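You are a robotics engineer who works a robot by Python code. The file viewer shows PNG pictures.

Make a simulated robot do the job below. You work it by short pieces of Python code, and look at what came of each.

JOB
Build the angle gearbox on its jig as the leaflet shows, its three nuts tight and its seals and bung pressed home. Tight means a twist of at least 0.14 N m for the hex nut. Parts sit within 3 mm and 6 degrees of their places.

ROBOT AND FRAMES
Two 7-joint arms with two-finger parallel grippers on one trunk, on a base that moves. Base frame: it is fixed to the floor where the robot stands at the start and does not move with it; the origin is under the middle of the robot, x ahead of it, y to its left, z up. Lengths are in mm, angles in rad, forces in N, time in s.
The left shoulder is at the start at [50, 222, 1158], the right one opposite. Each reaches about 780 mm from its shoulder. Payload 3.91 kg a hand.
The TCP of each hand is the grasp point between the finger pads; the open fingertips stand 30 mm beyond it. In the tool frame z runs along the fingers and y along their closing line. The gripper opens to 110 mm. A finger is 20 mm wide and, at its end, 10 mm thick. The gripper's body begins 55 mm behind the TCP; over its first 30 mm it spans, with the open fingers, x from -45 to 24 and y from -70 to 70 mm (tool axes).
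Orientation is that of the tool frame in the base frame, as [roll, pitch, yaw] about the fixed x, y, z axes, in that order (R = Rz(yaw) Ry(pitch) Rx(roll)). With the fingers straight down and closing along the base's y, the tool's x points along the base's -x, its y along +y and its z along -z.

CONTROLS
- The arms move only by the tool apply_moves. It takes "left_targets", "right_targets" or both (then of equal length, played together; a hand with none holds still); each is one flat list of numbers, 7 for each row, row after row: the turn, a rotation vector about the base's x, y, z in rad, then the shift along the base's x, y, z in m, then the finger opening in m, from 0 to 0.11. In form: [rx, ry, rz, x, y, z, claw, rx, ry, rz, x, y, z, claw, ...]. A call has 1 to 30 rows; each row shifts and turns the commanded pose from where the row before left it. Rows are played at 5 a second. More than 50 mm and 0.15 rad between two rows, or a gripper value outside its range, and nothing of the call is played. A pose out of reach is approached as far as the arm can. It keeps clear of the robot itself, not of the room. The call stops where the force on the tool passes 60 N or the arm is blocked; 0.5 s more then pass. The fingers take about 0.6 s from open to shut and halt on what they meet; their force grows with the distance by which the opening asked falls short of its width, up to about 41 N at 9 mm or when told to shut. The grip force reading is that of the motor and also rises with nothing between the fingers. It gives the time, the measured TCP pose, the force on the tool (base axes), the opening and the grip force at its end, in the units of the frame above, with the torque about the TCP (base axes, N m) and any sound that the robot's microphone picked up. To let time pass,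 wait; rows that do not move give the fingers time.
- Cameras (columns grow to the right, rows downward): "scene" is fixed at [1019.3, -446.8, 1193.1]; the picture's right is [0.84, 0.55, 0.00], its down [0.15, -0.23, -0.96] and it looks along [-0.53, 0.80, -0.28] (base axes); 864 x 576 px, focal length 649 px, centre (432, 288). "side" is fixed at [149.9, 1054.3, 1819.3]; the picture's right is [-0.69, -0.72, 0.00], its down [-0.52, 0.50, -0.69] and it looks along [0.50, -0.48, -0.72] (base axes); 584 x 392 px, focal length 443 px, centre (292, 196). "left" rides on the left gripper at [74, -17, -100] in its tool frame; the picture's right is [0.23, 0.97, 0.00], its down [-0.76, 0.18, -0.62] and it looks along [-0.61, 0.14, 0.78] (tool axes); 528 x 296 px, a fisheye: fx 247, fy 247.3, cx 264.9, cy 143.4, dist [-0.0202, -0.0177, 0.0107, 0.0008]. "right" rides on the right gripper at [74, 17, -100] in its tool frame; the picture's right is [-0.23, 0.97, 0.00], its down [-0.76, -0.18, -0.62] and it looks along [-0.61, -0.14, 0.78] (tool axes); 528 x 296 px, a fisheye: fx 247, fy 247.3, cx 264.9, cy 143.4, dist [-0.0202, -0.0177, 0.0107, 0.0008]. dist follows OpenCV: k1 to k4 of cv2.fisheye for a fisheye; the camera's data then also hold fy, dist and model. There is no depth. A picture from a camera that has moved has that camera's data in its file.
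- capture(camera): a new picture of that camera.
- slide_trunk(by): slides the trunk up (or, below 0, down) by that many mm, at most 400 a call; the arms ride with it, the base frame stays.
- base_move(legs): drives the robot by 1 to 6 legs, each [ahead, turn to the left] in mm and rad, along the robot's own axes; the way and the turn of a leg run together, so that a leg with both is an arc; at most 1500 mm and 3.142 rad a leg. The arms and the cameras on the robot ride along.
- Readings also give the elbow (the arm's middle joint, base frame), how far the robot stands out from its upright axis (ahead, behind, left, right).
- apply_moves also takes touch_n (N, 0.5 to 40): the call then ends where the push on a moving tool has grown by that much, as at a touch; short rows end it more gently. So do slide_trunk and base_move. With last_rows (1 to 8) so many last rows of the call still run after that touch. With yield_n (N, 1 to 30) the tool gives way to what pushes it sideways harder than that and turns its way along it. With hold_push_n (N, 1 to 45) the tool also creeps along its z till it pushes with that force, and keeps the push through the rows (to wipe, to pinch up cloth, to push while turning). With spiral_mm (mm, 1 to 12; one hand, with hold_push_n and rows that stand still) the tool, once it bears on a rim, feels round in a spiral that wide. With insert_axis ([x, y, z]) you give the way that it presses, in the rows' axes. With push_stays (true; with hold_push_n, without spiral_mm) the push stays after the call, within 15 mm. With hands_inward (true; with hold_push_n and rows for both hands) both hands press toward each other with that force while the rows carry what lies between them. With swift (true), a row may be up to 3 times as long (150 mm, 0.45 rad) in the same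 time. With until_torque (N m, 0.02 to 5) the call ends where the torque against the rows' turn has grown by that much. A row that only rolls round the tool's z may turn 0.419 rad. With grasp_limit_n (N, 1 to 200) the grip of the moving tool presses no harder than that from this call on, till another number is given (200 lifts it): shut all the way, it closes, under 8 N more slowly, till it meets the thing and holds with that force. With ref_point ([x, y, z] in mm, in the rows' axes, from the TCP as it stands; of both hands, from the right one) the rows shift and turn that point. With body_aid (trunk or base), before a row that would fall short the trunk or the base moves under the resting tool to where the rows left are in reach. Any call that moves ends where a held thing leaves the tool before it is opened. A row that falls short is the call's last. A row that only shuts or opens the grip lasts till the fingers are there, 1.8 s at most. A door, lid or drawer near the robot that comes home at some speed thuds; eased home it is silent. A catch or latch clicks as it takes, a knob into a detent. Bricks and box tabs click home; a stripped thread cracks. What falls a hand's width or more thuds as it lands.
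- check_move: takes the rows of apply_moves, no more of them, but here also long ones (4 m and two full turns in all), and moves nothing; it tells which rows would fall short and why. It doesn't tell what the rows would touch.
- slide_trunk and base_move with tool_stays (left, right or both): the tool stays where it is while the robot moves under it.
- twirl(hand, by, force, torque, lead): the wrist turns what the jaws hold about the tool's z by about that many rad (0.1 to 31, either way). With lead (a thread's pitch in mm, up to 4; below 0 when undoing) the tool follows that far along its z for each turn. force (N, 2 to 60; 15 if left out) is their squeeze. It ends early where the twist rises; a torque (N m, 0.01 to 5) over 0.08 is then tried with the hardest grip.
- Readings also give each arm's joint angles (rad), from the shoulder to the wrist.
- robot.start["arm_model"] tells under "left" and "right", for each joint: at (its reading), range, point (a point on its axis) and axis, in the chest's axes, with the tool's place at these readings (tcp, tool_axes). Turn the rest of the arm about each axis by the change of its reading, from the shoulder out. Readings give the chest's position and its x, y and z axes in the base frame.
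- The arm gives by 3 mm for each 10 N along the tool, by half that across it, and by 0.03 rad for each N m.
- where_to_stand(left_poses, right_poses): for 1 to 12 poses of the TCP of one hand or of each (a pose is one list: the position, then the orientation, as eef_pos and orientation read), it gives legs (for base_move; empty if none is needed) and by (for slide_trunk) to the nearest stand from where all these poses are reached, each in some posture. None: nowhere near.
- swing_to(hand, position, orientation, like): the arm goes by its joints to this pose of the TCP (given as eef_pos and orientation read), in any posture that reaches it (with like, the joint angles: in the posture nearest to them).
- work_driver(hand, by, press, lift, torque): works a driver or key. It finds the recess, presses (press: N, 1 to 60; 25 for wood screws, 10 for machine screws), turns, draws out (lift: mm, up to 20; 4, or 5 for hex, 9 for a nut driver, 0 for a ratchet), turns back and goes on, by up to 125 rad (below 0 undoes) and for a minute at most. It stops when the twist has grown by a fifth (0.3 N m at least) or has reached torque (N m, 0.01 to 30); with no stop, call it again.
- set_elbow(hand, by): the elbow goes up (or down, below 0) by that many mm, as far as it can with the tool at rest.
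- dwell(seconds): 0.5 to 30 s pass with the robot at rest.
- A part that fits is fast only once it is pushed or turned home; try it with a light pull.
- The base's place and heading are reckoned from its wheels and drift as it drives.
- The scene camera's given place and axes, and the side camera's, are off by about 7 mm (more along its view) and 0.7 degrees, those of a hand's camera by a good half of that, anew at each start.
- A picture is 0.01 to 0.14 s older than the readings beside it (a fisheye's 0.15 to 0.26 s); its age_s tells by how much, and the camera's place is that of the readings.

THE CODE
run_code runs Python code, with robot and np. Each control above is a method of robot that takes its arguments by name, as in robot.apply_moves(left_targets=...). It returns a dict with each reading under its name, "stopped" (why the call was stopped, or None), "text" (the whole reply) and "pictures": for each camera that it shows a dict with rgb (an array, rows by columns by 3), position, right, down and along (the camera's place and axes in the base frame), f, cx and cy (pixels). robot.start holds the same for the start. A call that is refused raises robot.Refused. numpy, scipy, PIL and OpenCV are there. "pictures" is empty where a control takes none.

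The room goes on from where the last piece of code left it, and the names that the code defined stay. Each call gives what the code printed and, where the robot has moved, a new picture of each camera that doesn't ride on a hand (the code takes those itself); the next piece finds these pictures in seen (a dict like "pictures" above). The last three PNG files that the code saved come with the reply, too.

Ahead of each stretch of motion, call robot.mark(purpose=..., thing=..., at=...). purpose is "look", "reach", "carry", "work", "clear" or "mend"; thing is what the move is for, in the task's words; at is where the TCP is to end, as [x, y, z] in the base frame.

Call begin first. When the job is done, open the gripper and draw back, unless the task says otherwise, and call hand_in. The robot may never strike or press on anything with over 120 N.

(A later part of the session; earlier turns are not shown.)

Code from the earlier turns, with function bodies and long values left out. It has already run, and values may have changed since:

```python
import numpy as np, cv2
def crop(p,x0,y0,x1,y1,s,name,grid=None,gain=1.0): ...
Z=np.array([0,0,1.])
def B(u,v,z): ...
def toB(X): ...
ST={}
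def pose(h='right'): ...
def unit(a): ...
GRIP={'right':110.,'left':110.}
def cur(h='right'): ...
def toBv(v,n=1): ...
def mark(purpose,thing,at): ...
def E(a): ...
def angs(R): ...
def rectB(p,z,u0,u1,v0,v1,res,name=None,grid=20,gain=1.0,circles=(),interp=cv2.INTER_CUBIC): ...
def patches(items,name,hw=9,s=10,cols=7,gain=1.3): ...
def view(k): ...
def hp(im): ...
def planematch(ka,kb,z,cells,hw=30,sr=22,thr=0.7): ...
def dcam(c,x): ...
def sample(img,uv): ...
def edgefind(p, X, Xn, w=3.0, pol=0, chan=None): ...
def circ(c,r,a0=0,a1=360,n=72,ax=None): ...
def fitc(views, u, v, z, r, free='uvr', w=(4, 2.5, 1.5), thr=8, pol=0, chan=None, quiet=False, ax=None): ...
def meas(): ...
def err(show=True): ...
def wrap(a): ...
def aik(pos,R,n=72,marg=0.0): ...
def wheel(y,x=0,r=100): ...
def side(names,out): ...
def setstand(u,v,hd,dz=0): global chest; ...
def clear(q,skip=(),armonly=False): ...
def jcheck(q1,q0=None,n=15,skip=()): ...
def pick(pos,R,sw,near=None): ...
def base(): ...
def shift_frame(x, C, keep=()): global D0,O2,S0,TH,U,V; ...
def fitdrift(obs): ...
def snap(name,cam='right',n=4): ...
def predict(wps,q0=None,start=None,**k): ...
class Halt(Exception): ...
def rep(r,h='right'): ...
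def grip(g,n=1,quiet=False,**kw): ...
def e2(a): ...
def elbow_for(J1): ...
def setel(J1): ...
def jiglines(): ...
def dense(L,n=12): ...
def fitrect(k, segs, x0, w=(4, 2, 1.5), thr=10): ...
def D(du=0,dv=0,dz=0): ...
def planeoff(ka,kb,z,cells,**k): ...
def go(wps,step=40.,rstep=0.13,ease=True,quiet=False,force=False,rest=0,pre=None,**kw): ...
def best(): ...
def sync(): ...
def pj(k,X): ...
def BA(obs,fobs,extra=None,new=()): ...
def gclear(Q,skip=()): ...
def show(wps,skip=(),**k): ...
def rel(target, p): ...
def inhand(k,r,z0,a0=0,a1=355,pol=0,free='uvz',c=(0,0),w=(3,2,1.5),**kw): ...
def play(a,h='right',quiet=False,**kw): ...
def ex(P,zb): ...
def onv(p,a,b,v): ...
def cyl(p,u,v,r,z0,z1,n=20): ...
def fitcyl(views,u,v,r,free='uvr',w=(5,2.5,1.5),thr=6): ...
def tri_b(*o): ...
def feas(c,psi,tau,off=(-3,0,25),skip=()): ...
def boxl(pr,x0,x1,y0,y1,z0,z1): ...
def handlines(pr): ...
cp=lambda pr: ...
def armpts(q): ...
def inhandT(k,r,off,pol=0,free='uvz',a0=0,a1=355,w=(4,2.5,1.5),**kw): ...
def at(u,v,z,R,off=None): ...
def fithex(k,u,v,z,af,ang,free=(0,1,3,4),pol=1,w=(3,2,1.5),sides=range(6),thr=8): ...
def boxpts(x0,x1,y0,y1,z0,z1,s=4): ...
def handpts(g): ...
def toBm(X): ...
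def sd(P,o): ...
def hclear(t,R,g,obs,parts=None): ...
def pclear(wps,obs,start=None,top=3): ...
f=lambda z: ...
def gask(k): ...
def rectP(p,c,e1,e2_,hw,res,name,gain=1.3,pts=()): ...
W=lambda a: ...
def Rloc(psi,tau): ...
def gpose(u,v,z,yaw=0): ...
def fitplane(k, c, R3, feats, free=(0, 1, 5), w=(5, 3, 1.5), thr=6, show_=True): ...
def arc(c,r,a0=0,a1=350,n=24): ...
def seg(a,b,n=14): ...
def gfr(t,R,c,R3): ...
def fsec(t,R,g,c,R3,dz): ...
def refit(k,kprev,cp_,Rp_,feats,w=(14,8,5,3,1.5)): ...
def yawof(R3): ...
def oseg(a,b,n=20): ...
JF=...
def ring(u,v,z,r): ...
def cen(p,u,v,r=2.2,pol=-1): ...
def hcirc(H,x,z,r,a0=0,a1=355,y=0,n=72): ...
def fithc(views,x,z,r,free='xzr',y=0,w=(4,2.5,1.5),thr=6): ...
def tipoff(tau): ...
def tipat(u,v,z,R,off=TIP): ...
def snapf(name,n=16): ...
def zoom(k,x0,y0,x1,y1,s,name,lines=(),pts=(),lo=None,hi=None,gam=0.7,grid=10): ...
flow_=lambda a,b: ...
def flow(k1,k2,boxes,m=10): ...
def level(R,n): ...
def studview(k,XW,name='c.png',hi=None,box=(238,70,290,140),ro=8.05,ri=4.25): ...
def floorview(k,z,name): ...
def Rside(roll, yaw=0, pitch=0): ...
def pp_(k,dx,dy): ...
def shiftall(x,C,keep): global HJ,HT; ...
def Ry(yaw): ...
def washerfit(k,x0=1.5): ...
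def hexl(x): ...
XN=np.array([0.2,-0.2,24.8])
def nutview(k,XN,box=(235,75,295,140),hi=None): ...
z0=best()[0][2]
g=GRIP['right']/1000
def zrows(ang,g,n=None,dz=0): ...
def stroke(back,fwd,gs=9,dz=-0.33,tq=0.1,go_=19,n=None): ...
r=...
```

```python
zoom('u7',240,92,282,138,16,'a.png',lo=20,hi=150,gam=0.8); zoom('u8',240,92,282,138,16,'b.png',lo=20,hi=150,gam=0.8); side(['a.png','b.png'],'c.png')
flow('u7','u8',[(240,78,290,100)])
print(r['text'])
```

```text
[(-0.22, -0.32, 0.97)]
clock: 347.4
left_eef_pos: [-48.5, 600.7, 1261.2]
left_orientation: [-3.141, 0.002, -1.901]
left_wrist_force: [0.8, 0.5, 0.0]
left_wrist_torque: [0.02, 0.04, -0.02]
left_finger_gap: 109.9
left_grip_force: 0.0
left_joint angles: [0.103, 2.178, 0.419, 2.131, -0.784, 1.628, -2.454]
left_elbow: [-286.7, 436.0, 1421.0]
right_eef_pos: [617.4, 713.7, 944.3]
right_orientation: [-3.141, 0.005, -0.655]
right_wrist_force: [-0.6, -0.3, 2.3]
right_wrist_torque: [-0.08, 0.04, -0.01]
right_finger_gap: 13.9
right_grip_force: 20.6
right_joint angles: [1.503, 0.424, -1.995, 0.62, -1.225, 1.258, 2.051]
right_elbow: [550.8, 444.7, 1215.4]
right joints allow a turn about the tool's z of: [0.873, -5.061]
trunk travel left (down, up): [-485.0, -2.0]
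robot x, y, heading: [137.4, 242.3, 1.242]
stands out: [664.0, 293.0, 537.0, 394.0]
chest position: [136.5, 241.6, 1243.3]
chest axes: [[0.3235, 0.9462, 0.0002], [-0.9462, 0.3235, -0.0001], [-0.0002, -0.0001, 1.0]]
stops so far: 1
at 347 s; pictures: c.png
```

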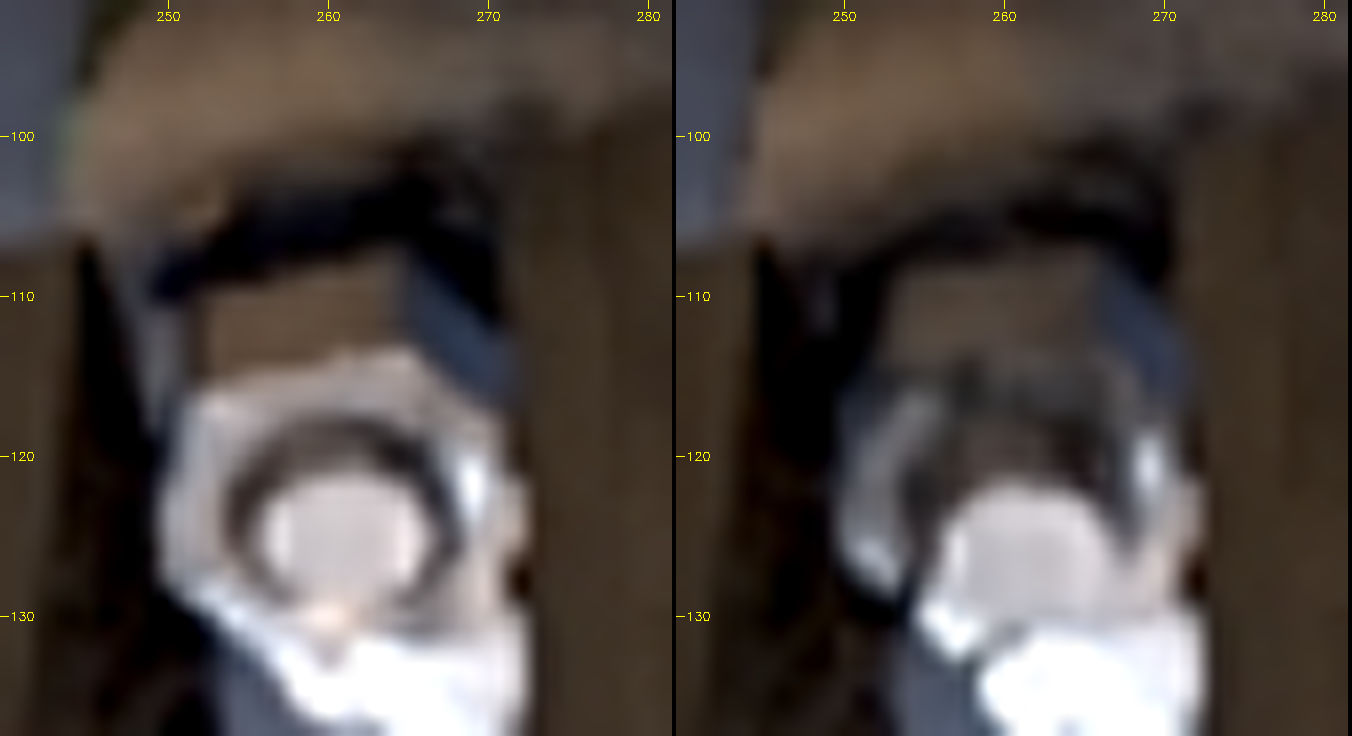

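```python
for i in range(7):
    r=stroke(93,93,dz=-0.05)
    if r['stopped'] or abs(ST['right_wrist_torque'][2])>0.09 or np.linalg.norm(ST['right_wrist_force'])>8: break
p=snapf('u9',8); zoom('u8',240,92,282,138,16,'a.png',lo=20,hi=150,gam=0.8); zoom('u9',240,92,282,138,16,'b.png',lo=20,hi=150,gam=0.8); side(['a.png','b.png'],'c.png')
flow('u8','u9',[(240,78,290,100)])
```

```text
t 350.7 [257.4 878.  944.2] -46.9 F [-0.2 -0.3 -1.1] Tz -0.01 gap 13.9 gf 24.7 None []
t 354.0 [259.1 876.8 944.8] -47.0 F [-0.1  0.3  0.7] Tz 0.01 gap 12.8 gf 17.7 None []
t 357.2 [257.1 878.3 944.4] -46.8 F [0.2 3.6 1.5] Tz 0.0 gap 14.0 gf 20.8 None []
t 360.9 [257.3 877.3 943.7] -46.9 F [2.  2.6 0.3] Tz 0.01 gap 14.0 gf 23.0 None []
t 364.2 [257.4 877.1 941.9] -46.8 F [-0.8  0.  -0.2] Tz -0.02 gap 14.1 gf 24.7 None []
t 367.3 [256.9 877.5 941.9] -46.8 F [2.9 0.5 0. ] Tz -0.01 gap 14.1 gf 25.0 None []
t 371.1 [257.2 877.  942.2] -46.9 F [-0.6 -0.8 -1.7] Tz 0.02 gap 14.1 gf 24.3 None []
[(0.17, 1.25, 0.98)]
at 371 s; pictures: scene, side, c.png
```

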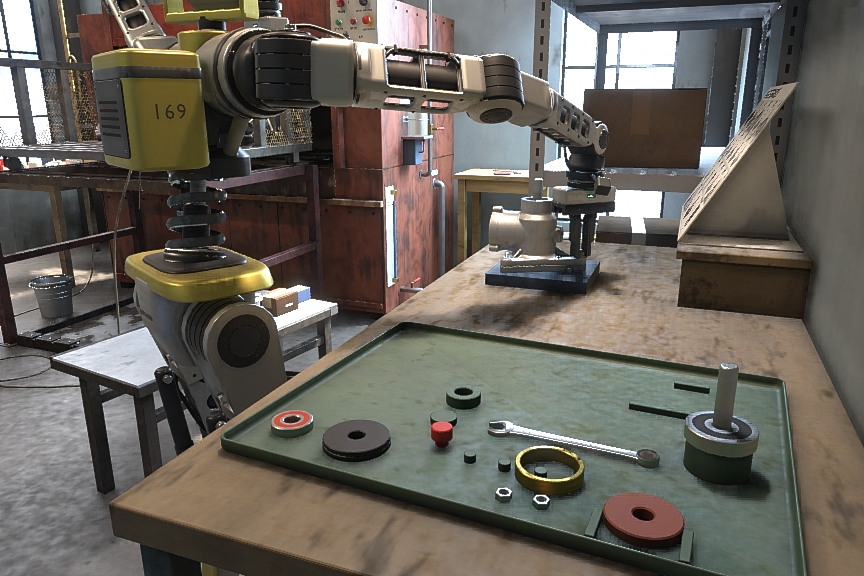

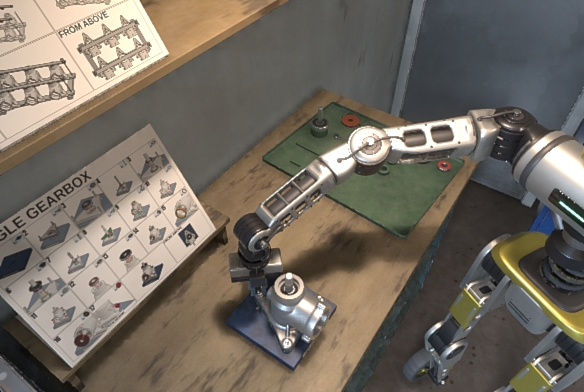

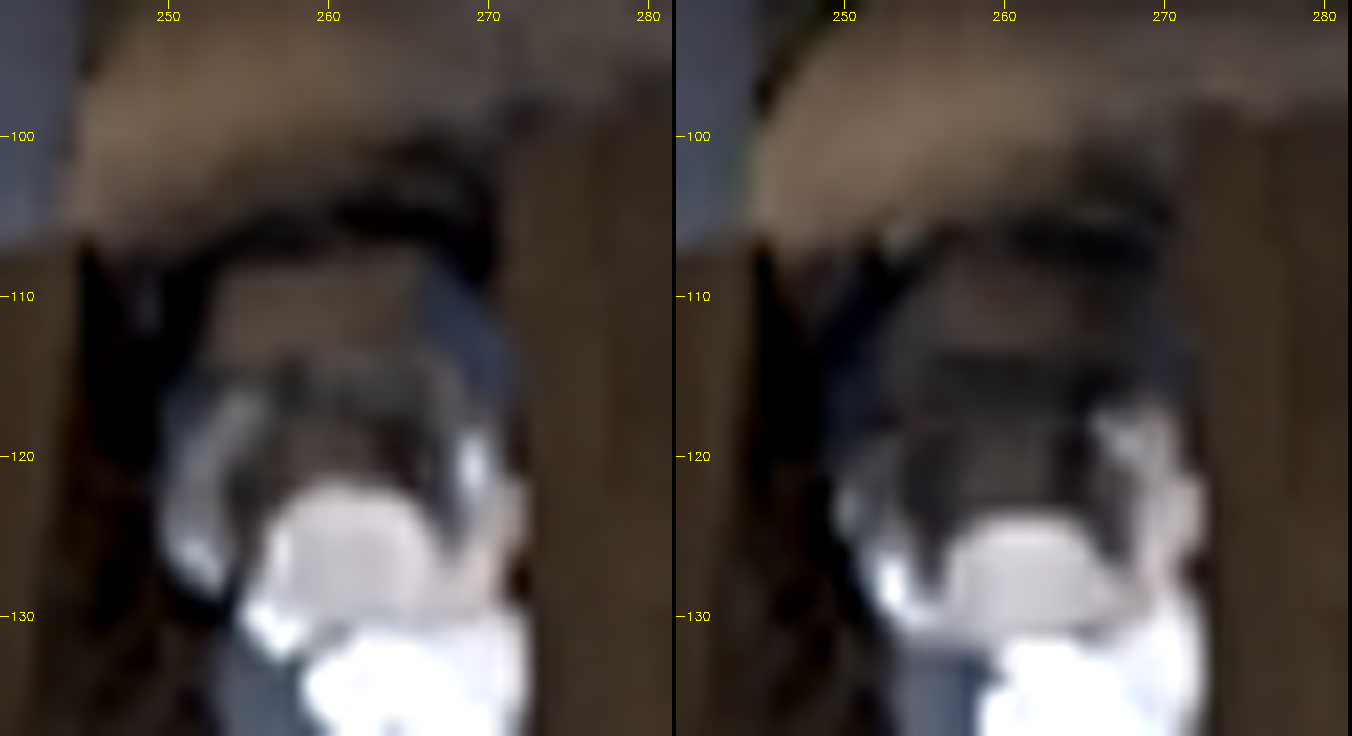

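```python
def stroke(back,fwd,gs=9,dz=0,tq=0.1,go_=19,n=None,up=0,sh=np.zeros(3),**kw):
    rows=[[0,0,0,*(sh/1000+Z*up/1000),go_/1000]]+zrows(back,go_)+[[0,0,0,0,0,dz/1000,gs/1000]]+zrows(-fwd,gs,n)
    r=play(rows,quiet=True,until_torque=tq,**kw); p,R=pose()
    print('t',ST['clock'],toB(p),round(angs(R)[0],1),'F',toBv(ST['right_wrist_force']),'Tz',ST['right_wrist_torque'][2],'gap',ST['right_finger_gap'],'gf',ST['right_grip_force'],'chest',ST['chest position'][2],r['stopped'],[l for l in r['text'].split('\n') if 'sound' in l or 'heard' in l])
    return r
for i in range(5):
    r=stroke(93,93,up=2.2 if i==0 else 0,n=6)
    if r['stopped'] or abs(ST['right_wrist_torque'][2])>0.09 or np.linalg.norm(ST['right_wrist_force'])>8: break
p=snapf('u10',8); zoom('u9',240,92,282,138,16,'a.png',lo=20,hi=150,gam=0.8); zoom('u10',240,92,282,138,16,'b.png',lo=20,hi=150,gam=0.8); side(['a.png','b.png'],'c.png')
```

```text
t 374.6 [257.4 876.5 944.8] -47.0 F [ 1.8 -1.8 -0.7] Tz -0.07 gap 12.2 gf 17.6 chest 1242.3 None []
t 378.4 [256.6 878.1 946.4] -46.6 F [-1.2 -0.4  0.2] Tz -0.03 gap 13.6 gf 19.0 chest 1242.2 None []
t 381.7 [257.  877.7 946.3] 21.2 F [ 0.8 -0.9  0. ] Tz 0.01 gap 12.7 gf 15.3 chest 1242.8 stopped in row 9 (right hand): the torque grew by the amount asked; the commanded pose is now the measured one []
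at 382 s; pictures: scene, side, c.png
```

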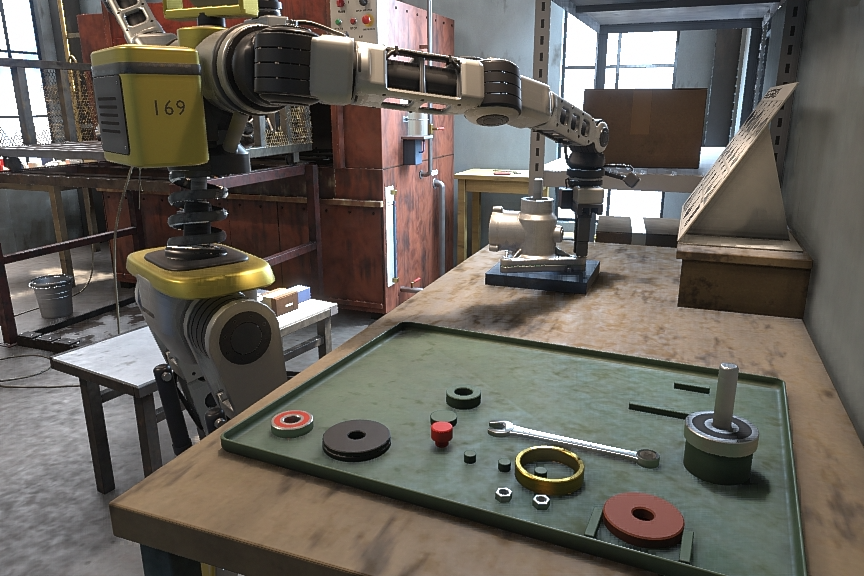

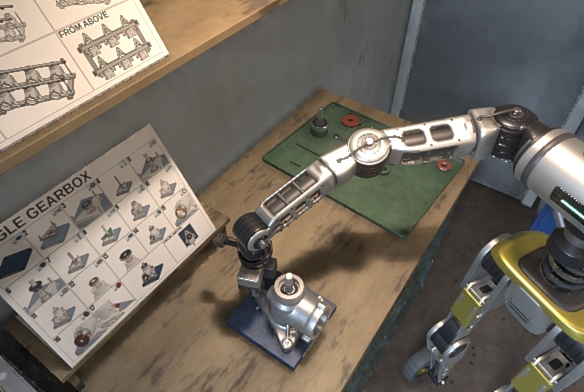

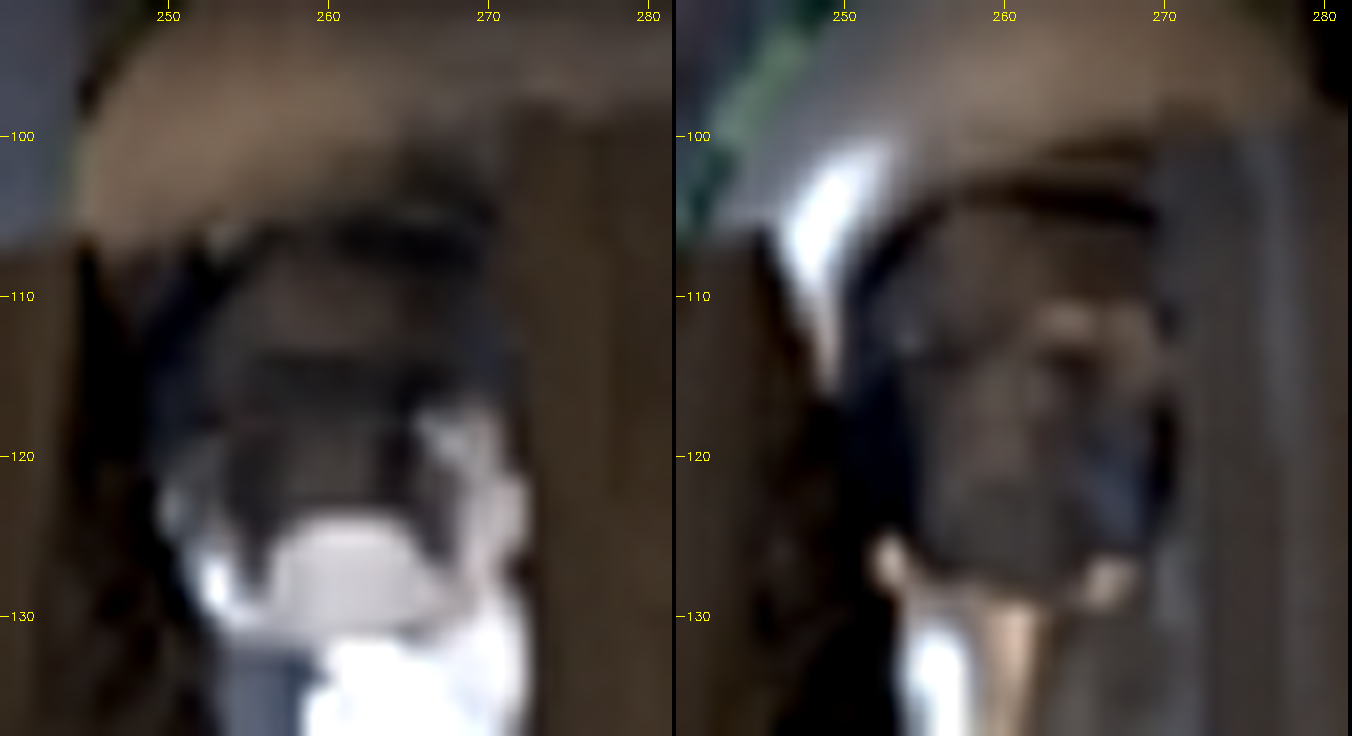

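```python
r=play([[0,0,0,0,0,-0.0005,0.017],[0,0,0,0,0,-0.0013,0.017],[0,0,0,0,0,0,0.0],[0,0,0,0,0,0,0.0]])
psi0=angs(pose()[1])[0]
r=play(zrows(-48,0,12),until_torque=0.25)
print(psi0,angs(pose()[1]))
p=snapf('u11',8); zoom('u11',240,92,282,138,16,'a.png',lo=20,hi=150,gam=0.8)
```

```text
t 383.4 tcp [259.5 878.1 946.3] F [ 1.2 -0.5  2.1] T [0.04 0.01 0.08] gap 12.3 gf 41.0 q [ 1.47  0.43 -1.88  0.6  -1.32  1.31  0.87] 
t 386.2 tcp [258.2 876.8 946.6] F [ 0.7 -2.4  1.7] T [-0.04 -0.04  0.16] gap 12.3 gf 40.9 q [ 1.48  0.44 -1.91  0.62 -1.31  1.29  1.71] 
20.91 (np.float64(-27.04), np.float64(-0.11), np.float64(0.15))
at 386 s; pictures: scene, side, a.png
```

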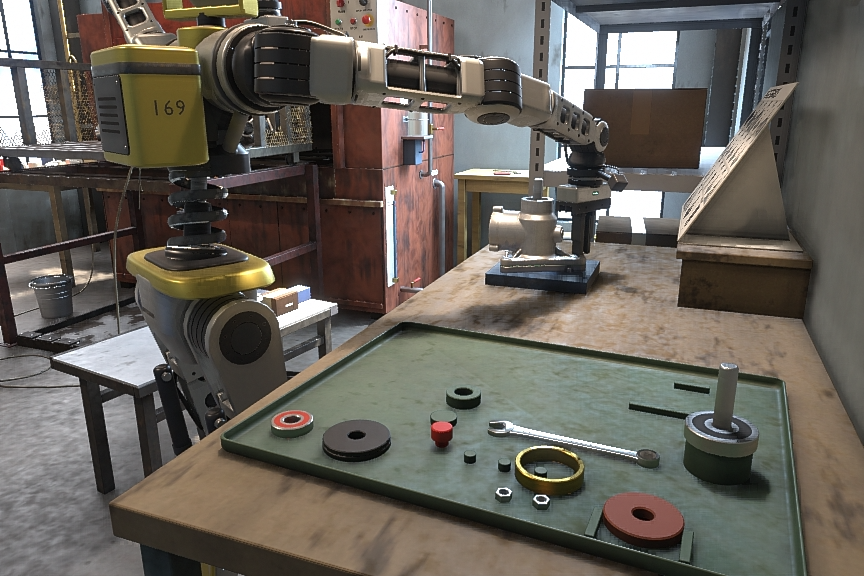

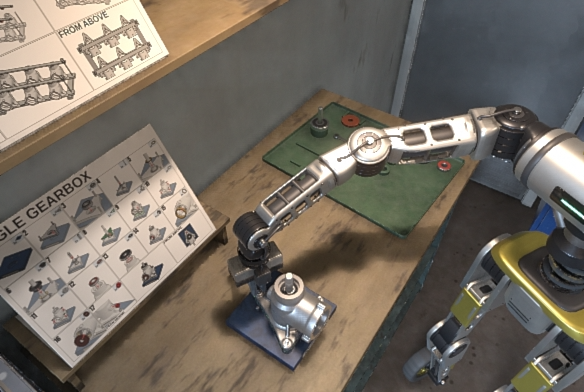

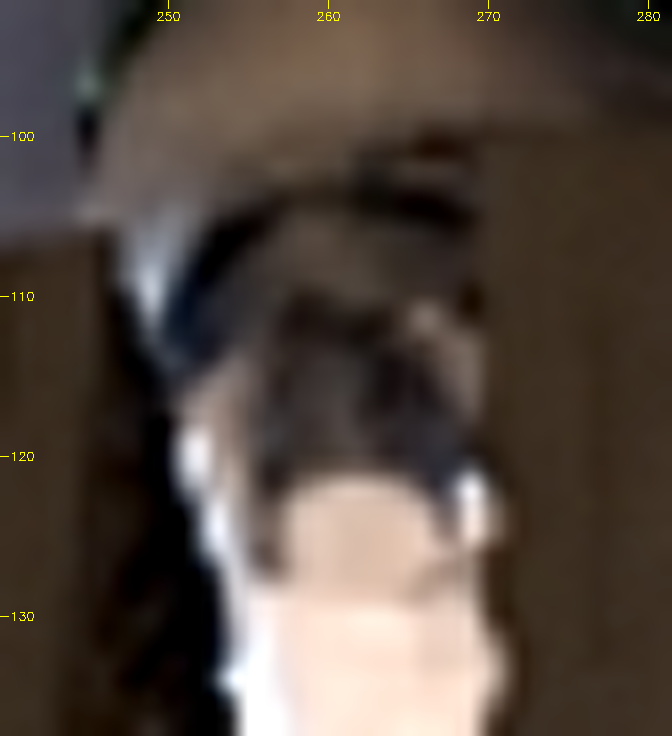

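```python
def tmean(n=4):
    r=play([[0,0,0,0,0,0,GRIP['right']/1000]]*n,quiet=True); return r
r=play([[0,0,0,0,0,0,0.019]]+zrows(60,19)+[[0,0,0,0,0,0,0.0],[0,0,0,0,0,0,0.0]])
psi0=angs(pose()[1])[0]
r=play(zrows(-36,0,9)+[[0,0,0,0,0,0,0]],until_torque=0.25)
print(psi0,angs(pose()[1]))
```

```text
t 388.8 tcp [257.5 878.1 947.2] F [ 0.4 -0.1  0.9] T [-0.03  0.06  0.17] gap 12.2 gf 40.8 q [ 1.47  0.44 -1.86  0.63 -1.36  1.31  0.67] 
t 390.9 tcp [258.4 876.6 947.4] F [1.2 0.5 4.9] T [ 0.09 -0.09  0.15] gap 12.3 gf 41.6 q [ 1.47  0.45 -1.86  0.64 -1.35  1.3   1.3 ] 
33.4 (np.float64(-2.41), np.float64(-0.17), np.float64(-0.26))
at 391 s; pictures: scene, side
```

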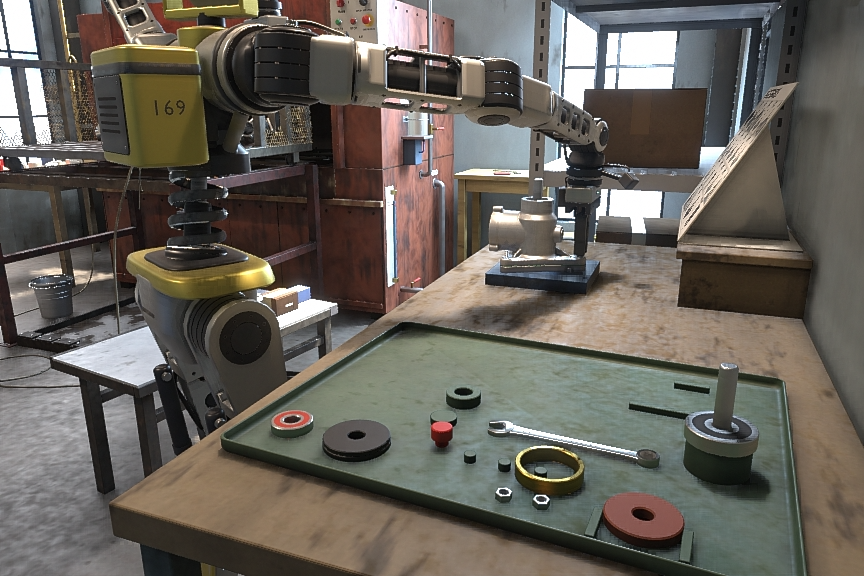

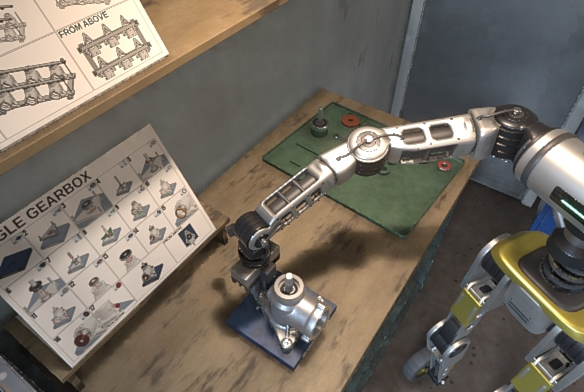

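```python
p=snapf('u12',24); zoom('u11',244,96,278,134,20,'a.png',lo=20,hi=130,gam=0.7); zoom('u12',244,96,278,134,20,'b.png',lo=20,hi=130,gam=0.7); side(['a.png','b.png'],'c.png'); err()
s=snap('s_u12','scene',n=12); crop(s,560,235,605,280,16,'d.png',10,1.0)
print(toB(cur()[0]))
```

```text
meas [256.8 876.7 948.7] [-2.42 -0.15 -0.19] err [-0.3 -1.   4.2] [ 0.0058 -0.0026  0.0066]
[257.  877.7 944.5]
at 391 s; pictures: c.png, d.png
```

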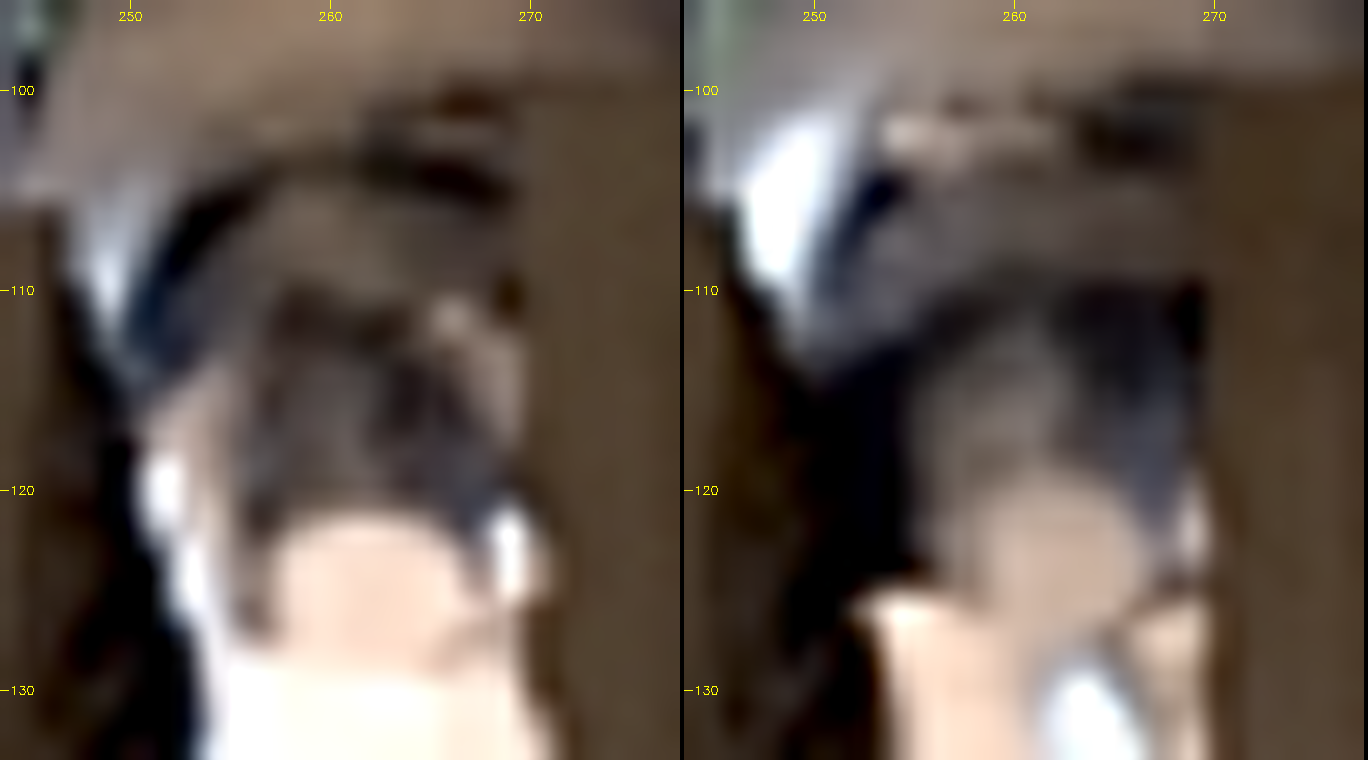

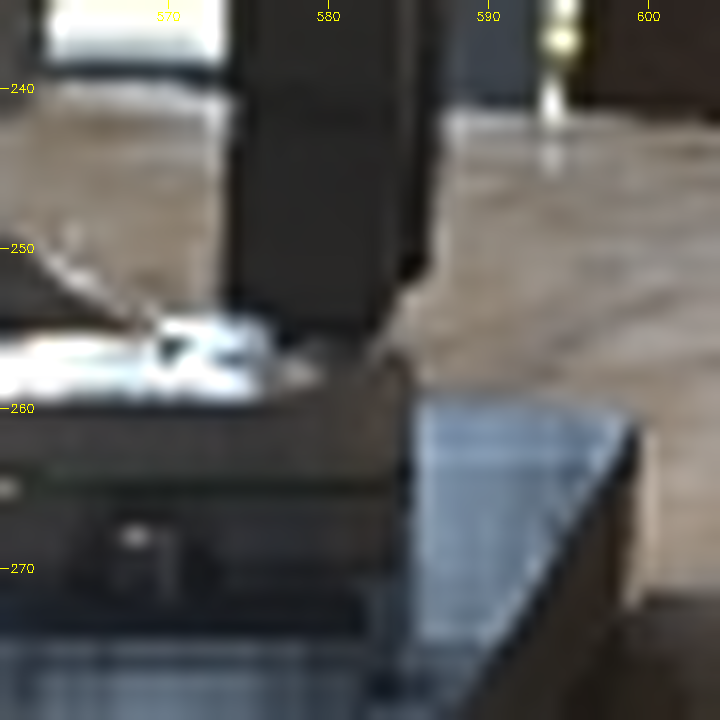

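```python
r=play([[0,0,0,0,0,0,0.019]]+zrows(40,19,3,dz=-2.5)+[[0,0,0,0,0,0,0.019]]*2)
p=snapf('u13',24); err(); t,R=p['tcp']
cw=t+R@np.array([0,-0.2,t[2]-919.2])
hx=np.array([t+R@(np.array([0,-0.2,t[2]-919.2])+np.array([np.cos(a),np.sin(a),0])*7.45) for a in np.radians(np.arange(0,361,60))])
zoom('u13',242,96,280,136,18,'a.png',lo=20,hi=150,gam=0.7); zoom('u13',242,96,280,136,18,'b.png',lo=20,hi=150,gam=0.7,lines=[hx,circ(cw+Z*6.8,3),circ(cw-Z*6.5,8)]); side(['a.png','b.png'],'c.png')
```

```text
t 392.9 tcp [257.4 877.9 944.5] F [ 0.5  0.  -0.1] T [0.   0.03 0.01] gap 19.3 gf 0.1 q [ 1.45  0.42 -1.83  0.58 -1.37  1.32  0.58] 
meas [256.6 877.2 944.2] [37.11 -0.58  0.09] err [-0.5 -0.5  2.2] [-0.0023  0.0048 -0.0015]
at 393 s; pictures: scene, side, c.png
```

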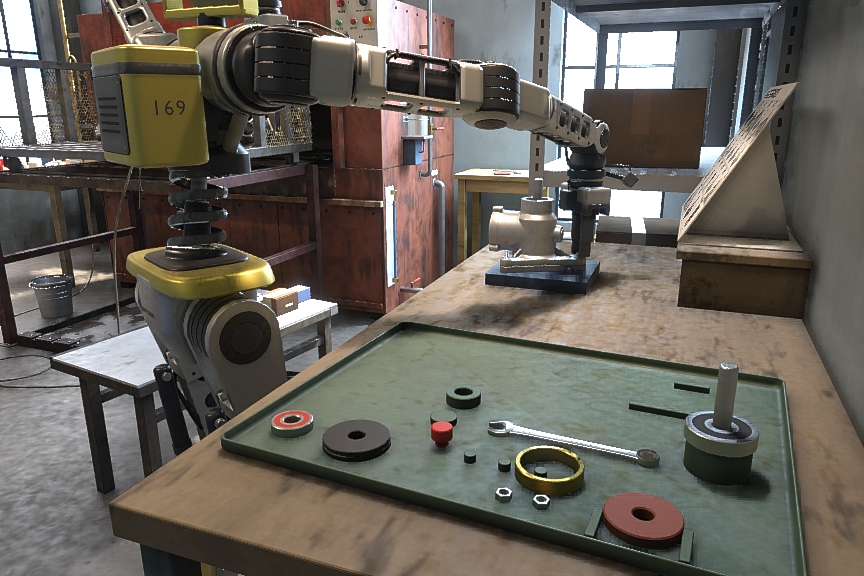

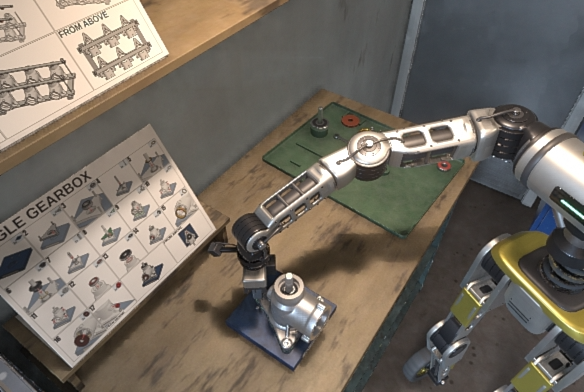

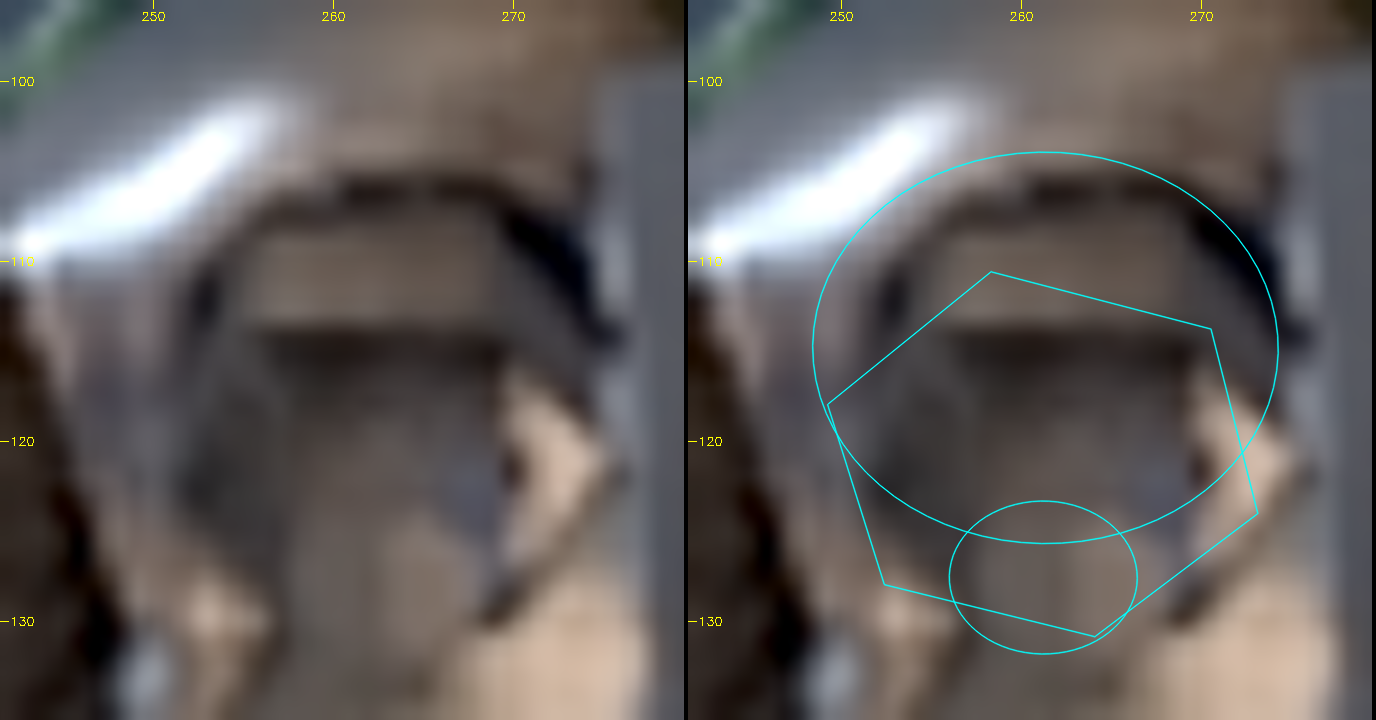

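```python
R=pose()[1]; sh=unit(R@np.array([-0.23,0.97,0]))*1.1
r=play([[0,0,np.radians(8.5),*(sh/1000),0.019],[0,0,0,0,0,0,0.0],[0,0,0,0,0,0,0.0]])
r=play(zrows(-40,0,6)+[[0,0,0,0,0,0,0]]*4,until_torque=0.3)
print([l for l in r['text'].split('\n') if 'right' in l or 'mean' in l]); print(angs(pose()[1]))
```

```text
t 393.8 tcp [257.2 877.6 944.7] F [-0.4  2.3  2.2] T [0.1  0.   0.08] gap 13.4 gf 40.9 q [ 1.45  0.44 -1.83  0.62 -1.38  1.31  0.45] 
t 396.7 tcp [256.9 877.2 944.6] F [-2.8  1.8  0.1] T [0.11 0.07 0.03] gap 13.6 gf 40.7 q [ 1.45  0.43 -1.84  0.6  -1.36  1.31  1.14] 
['left_mean force: [0.05, -0.05, -0.05]', 'right_eef_pos: [616.8, 712.9, 944.6]', 'right_orientation: [3.135, 0.009, 0.253]', 'right_wrist_force: [-3.0, 1.3, 0.1]', 'right_mean force: [-1.85, 1.53, 0.03]', 'right_wrist_torque: [0.1, 0.09, 0.03]', 'right_finger_gap: 13.6', 'right_grip_force: 40.7', 'right_joint angles: [1.454, 0.433, -1.836, 0.602, -1.363, 1.314, 1.143]', 'right_elbow: [556.2, 442.5, 1201.8]', "right joints allow a turn about the tool's z of: [1.745, -4.014]"]
(np.float64(5.27), np.float64(-0.52), np.float64(0.38))
at 397 s; pictures: scene, side
```

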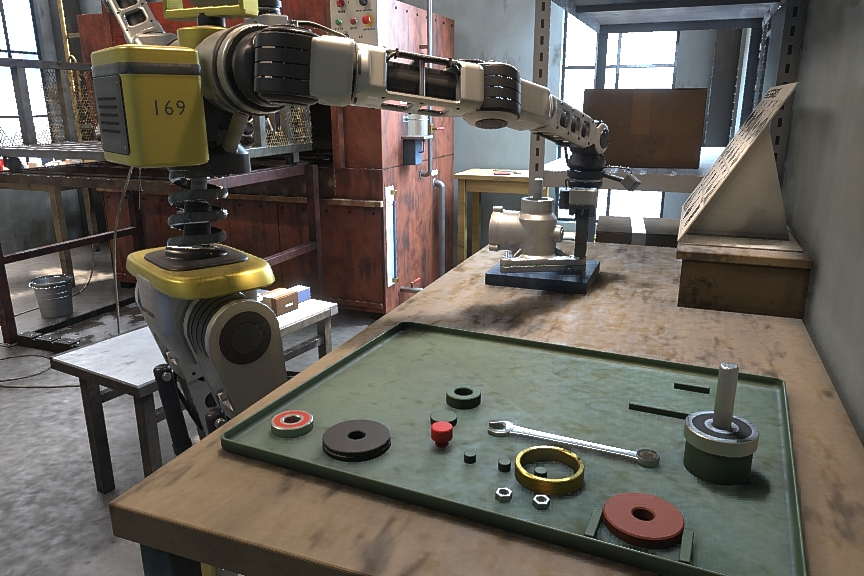

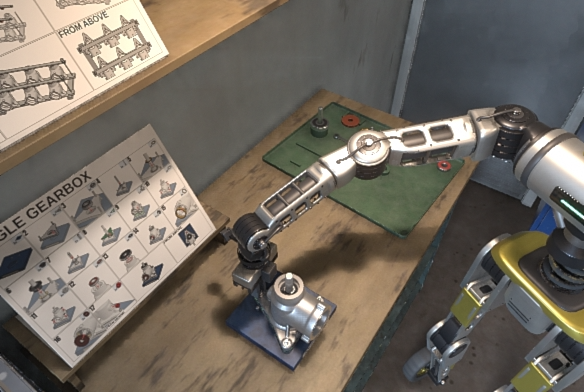

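```python
p=snapf('u14',24); t,R=p['tcp']
hx=np.array([t+R@(np.array([0,-0.2,t[2]-919.2])+np.array([np.cos(a),np.sin(a),0])*7.45) for a in np.radians(np.arange(0,361,60))])
zoom('u14',242,96,280,136,18,'a.png',lo=20,hi=150,gam=0.7); zoom('u14',242,96,280,136,18,'b.png',lo=20,hi=150,gam=0.7,lines=[hx]); side(['a.png','b.png'],'c.png')
zoom('u14',0,0,528,296,2,'d.png',lo=0,hi=220,grid=50)
cj,Rj,Lj=fitplane('u14',B(190.5,879,885.2),Ry(0),JF,free=(0,1,2,5),w=(4,2.5,1.5),thr=10); print(toB(cj),yawof(Rj))
```

```text
plane u14 [-2.94 -1.26 -0.87] [ 0.    0.   -0.06] 103 0.14 0.95
[187.6 877.7 884.3] -0.05598900649051702
at 397 s; pictures: c.png, d.png
```

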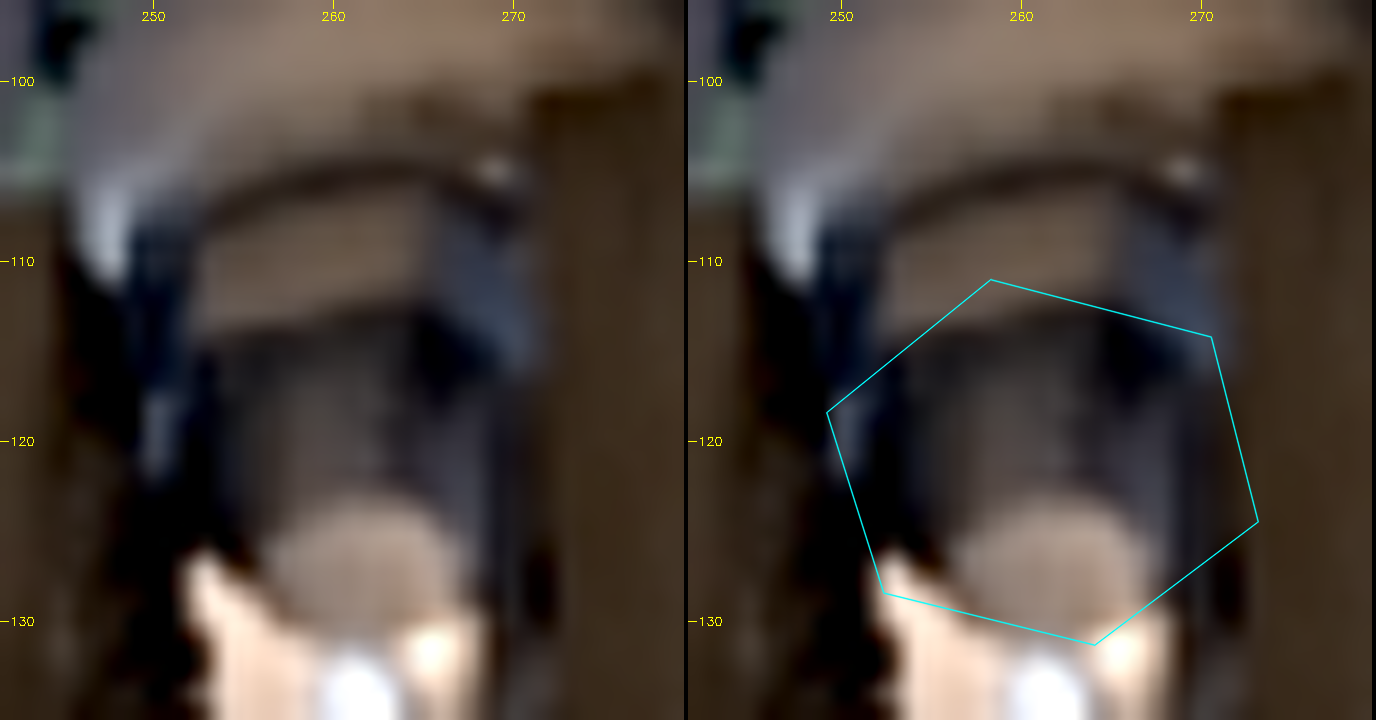

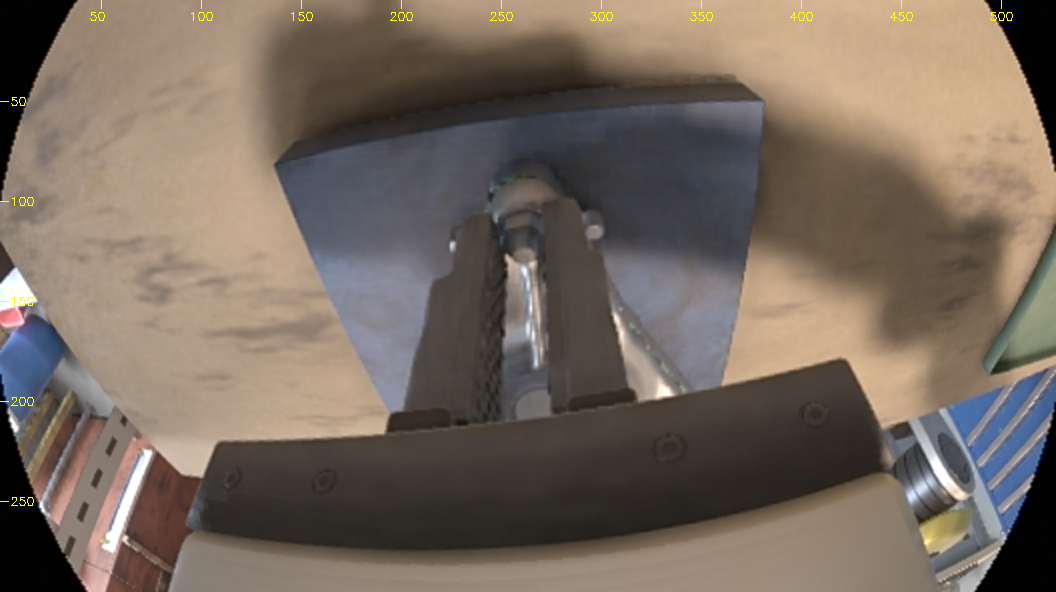

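```python
rows=[[0,0,0,0,0,0,0.019]]+zrows(27,19)
r=play(rows)
rows=[[0,0,0,0,0,0,0.0]]+zrows(-24,0,6)
r=play(rows,until_torque=0.2)
print(angs(pose()[1]))
p=snapf('u15',24); t,R=p['tcp']
hx=np.array([t+R@(np.array([0,-0.2,t[2]-919.2])+np.array([np.cos(a),np.sin(a),0])*7.45) for a in np.radians(np.arange(0,361,60))])
zoom('u15',242,96,280,136,18,'a.png',lo=20,hi=150,gam=0.7); zoom('u15',242,96,280,136,18,'b.png',lo=20,hi=150,gam=0.7,lines=[hx]); side(['a.png','b.png'],'c.png')
```

```text
t 398.0 tcp [257.2 877.  944.4] F [ 0.3 -0.5  0.1] T [ 0.01 -0.    0.01] gap 18.7 gf 0.0 q [ 1.45  0.43 -1.82  0.6  -1.38  1.32  0.67] 
t 399.2 tcp [257.1 877.3 944.6] F [-0.9 -0.2 -0.1] T [0.   0.02 0.1 ] gap 12.1 gf 41.5 q [ 1.45  0.44 -1.82  0.61 -1.38  1.32  0.67] stopped in row 2 (right hand): the torque grew by the amount asked; the commanded pose is now the measured one
(np.float64(32.72), np.float64(-0.4), np.float64(0.09))
at 399 s; pictures: scene, side, c.png
```

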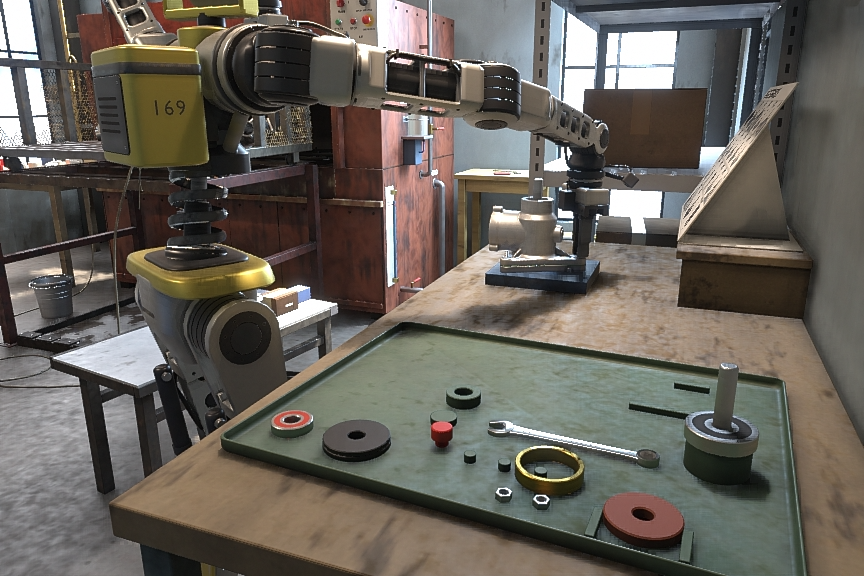

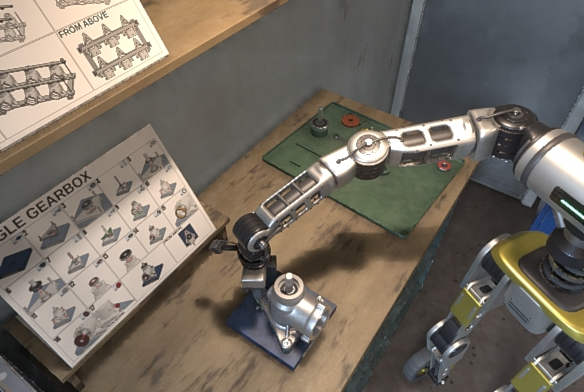

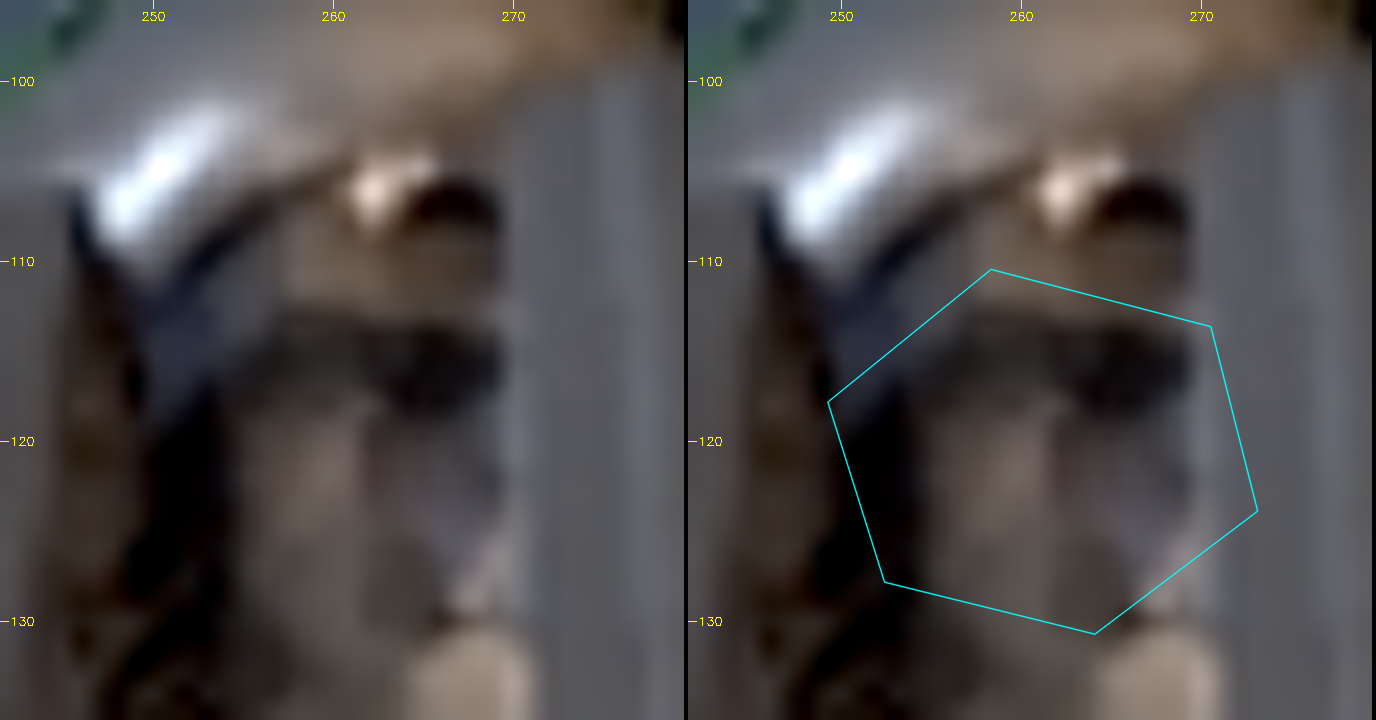

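```python
r=play(zrows(-10,0,2),until_torque=0.35)
print(angs(pose()[1]))
print([robot.capture(camera='side').get('right_wrist_torque') for i in range(3)])
```

```text
t 400.0 tcp [257.1 877.2 944.6] F [-1.   0.9 -5.9] T [ 0.05 -0.04  0.23] gap 12.6 gf 41.2 q [ 1.45  0.44 -1.82  0.61 -1.38  1.32  0.84] 
(np.float64(22.92), np.float64(-0.46), np.float64(0.03))
[None, None, None]
at 402 s; pictures: scene, side
```

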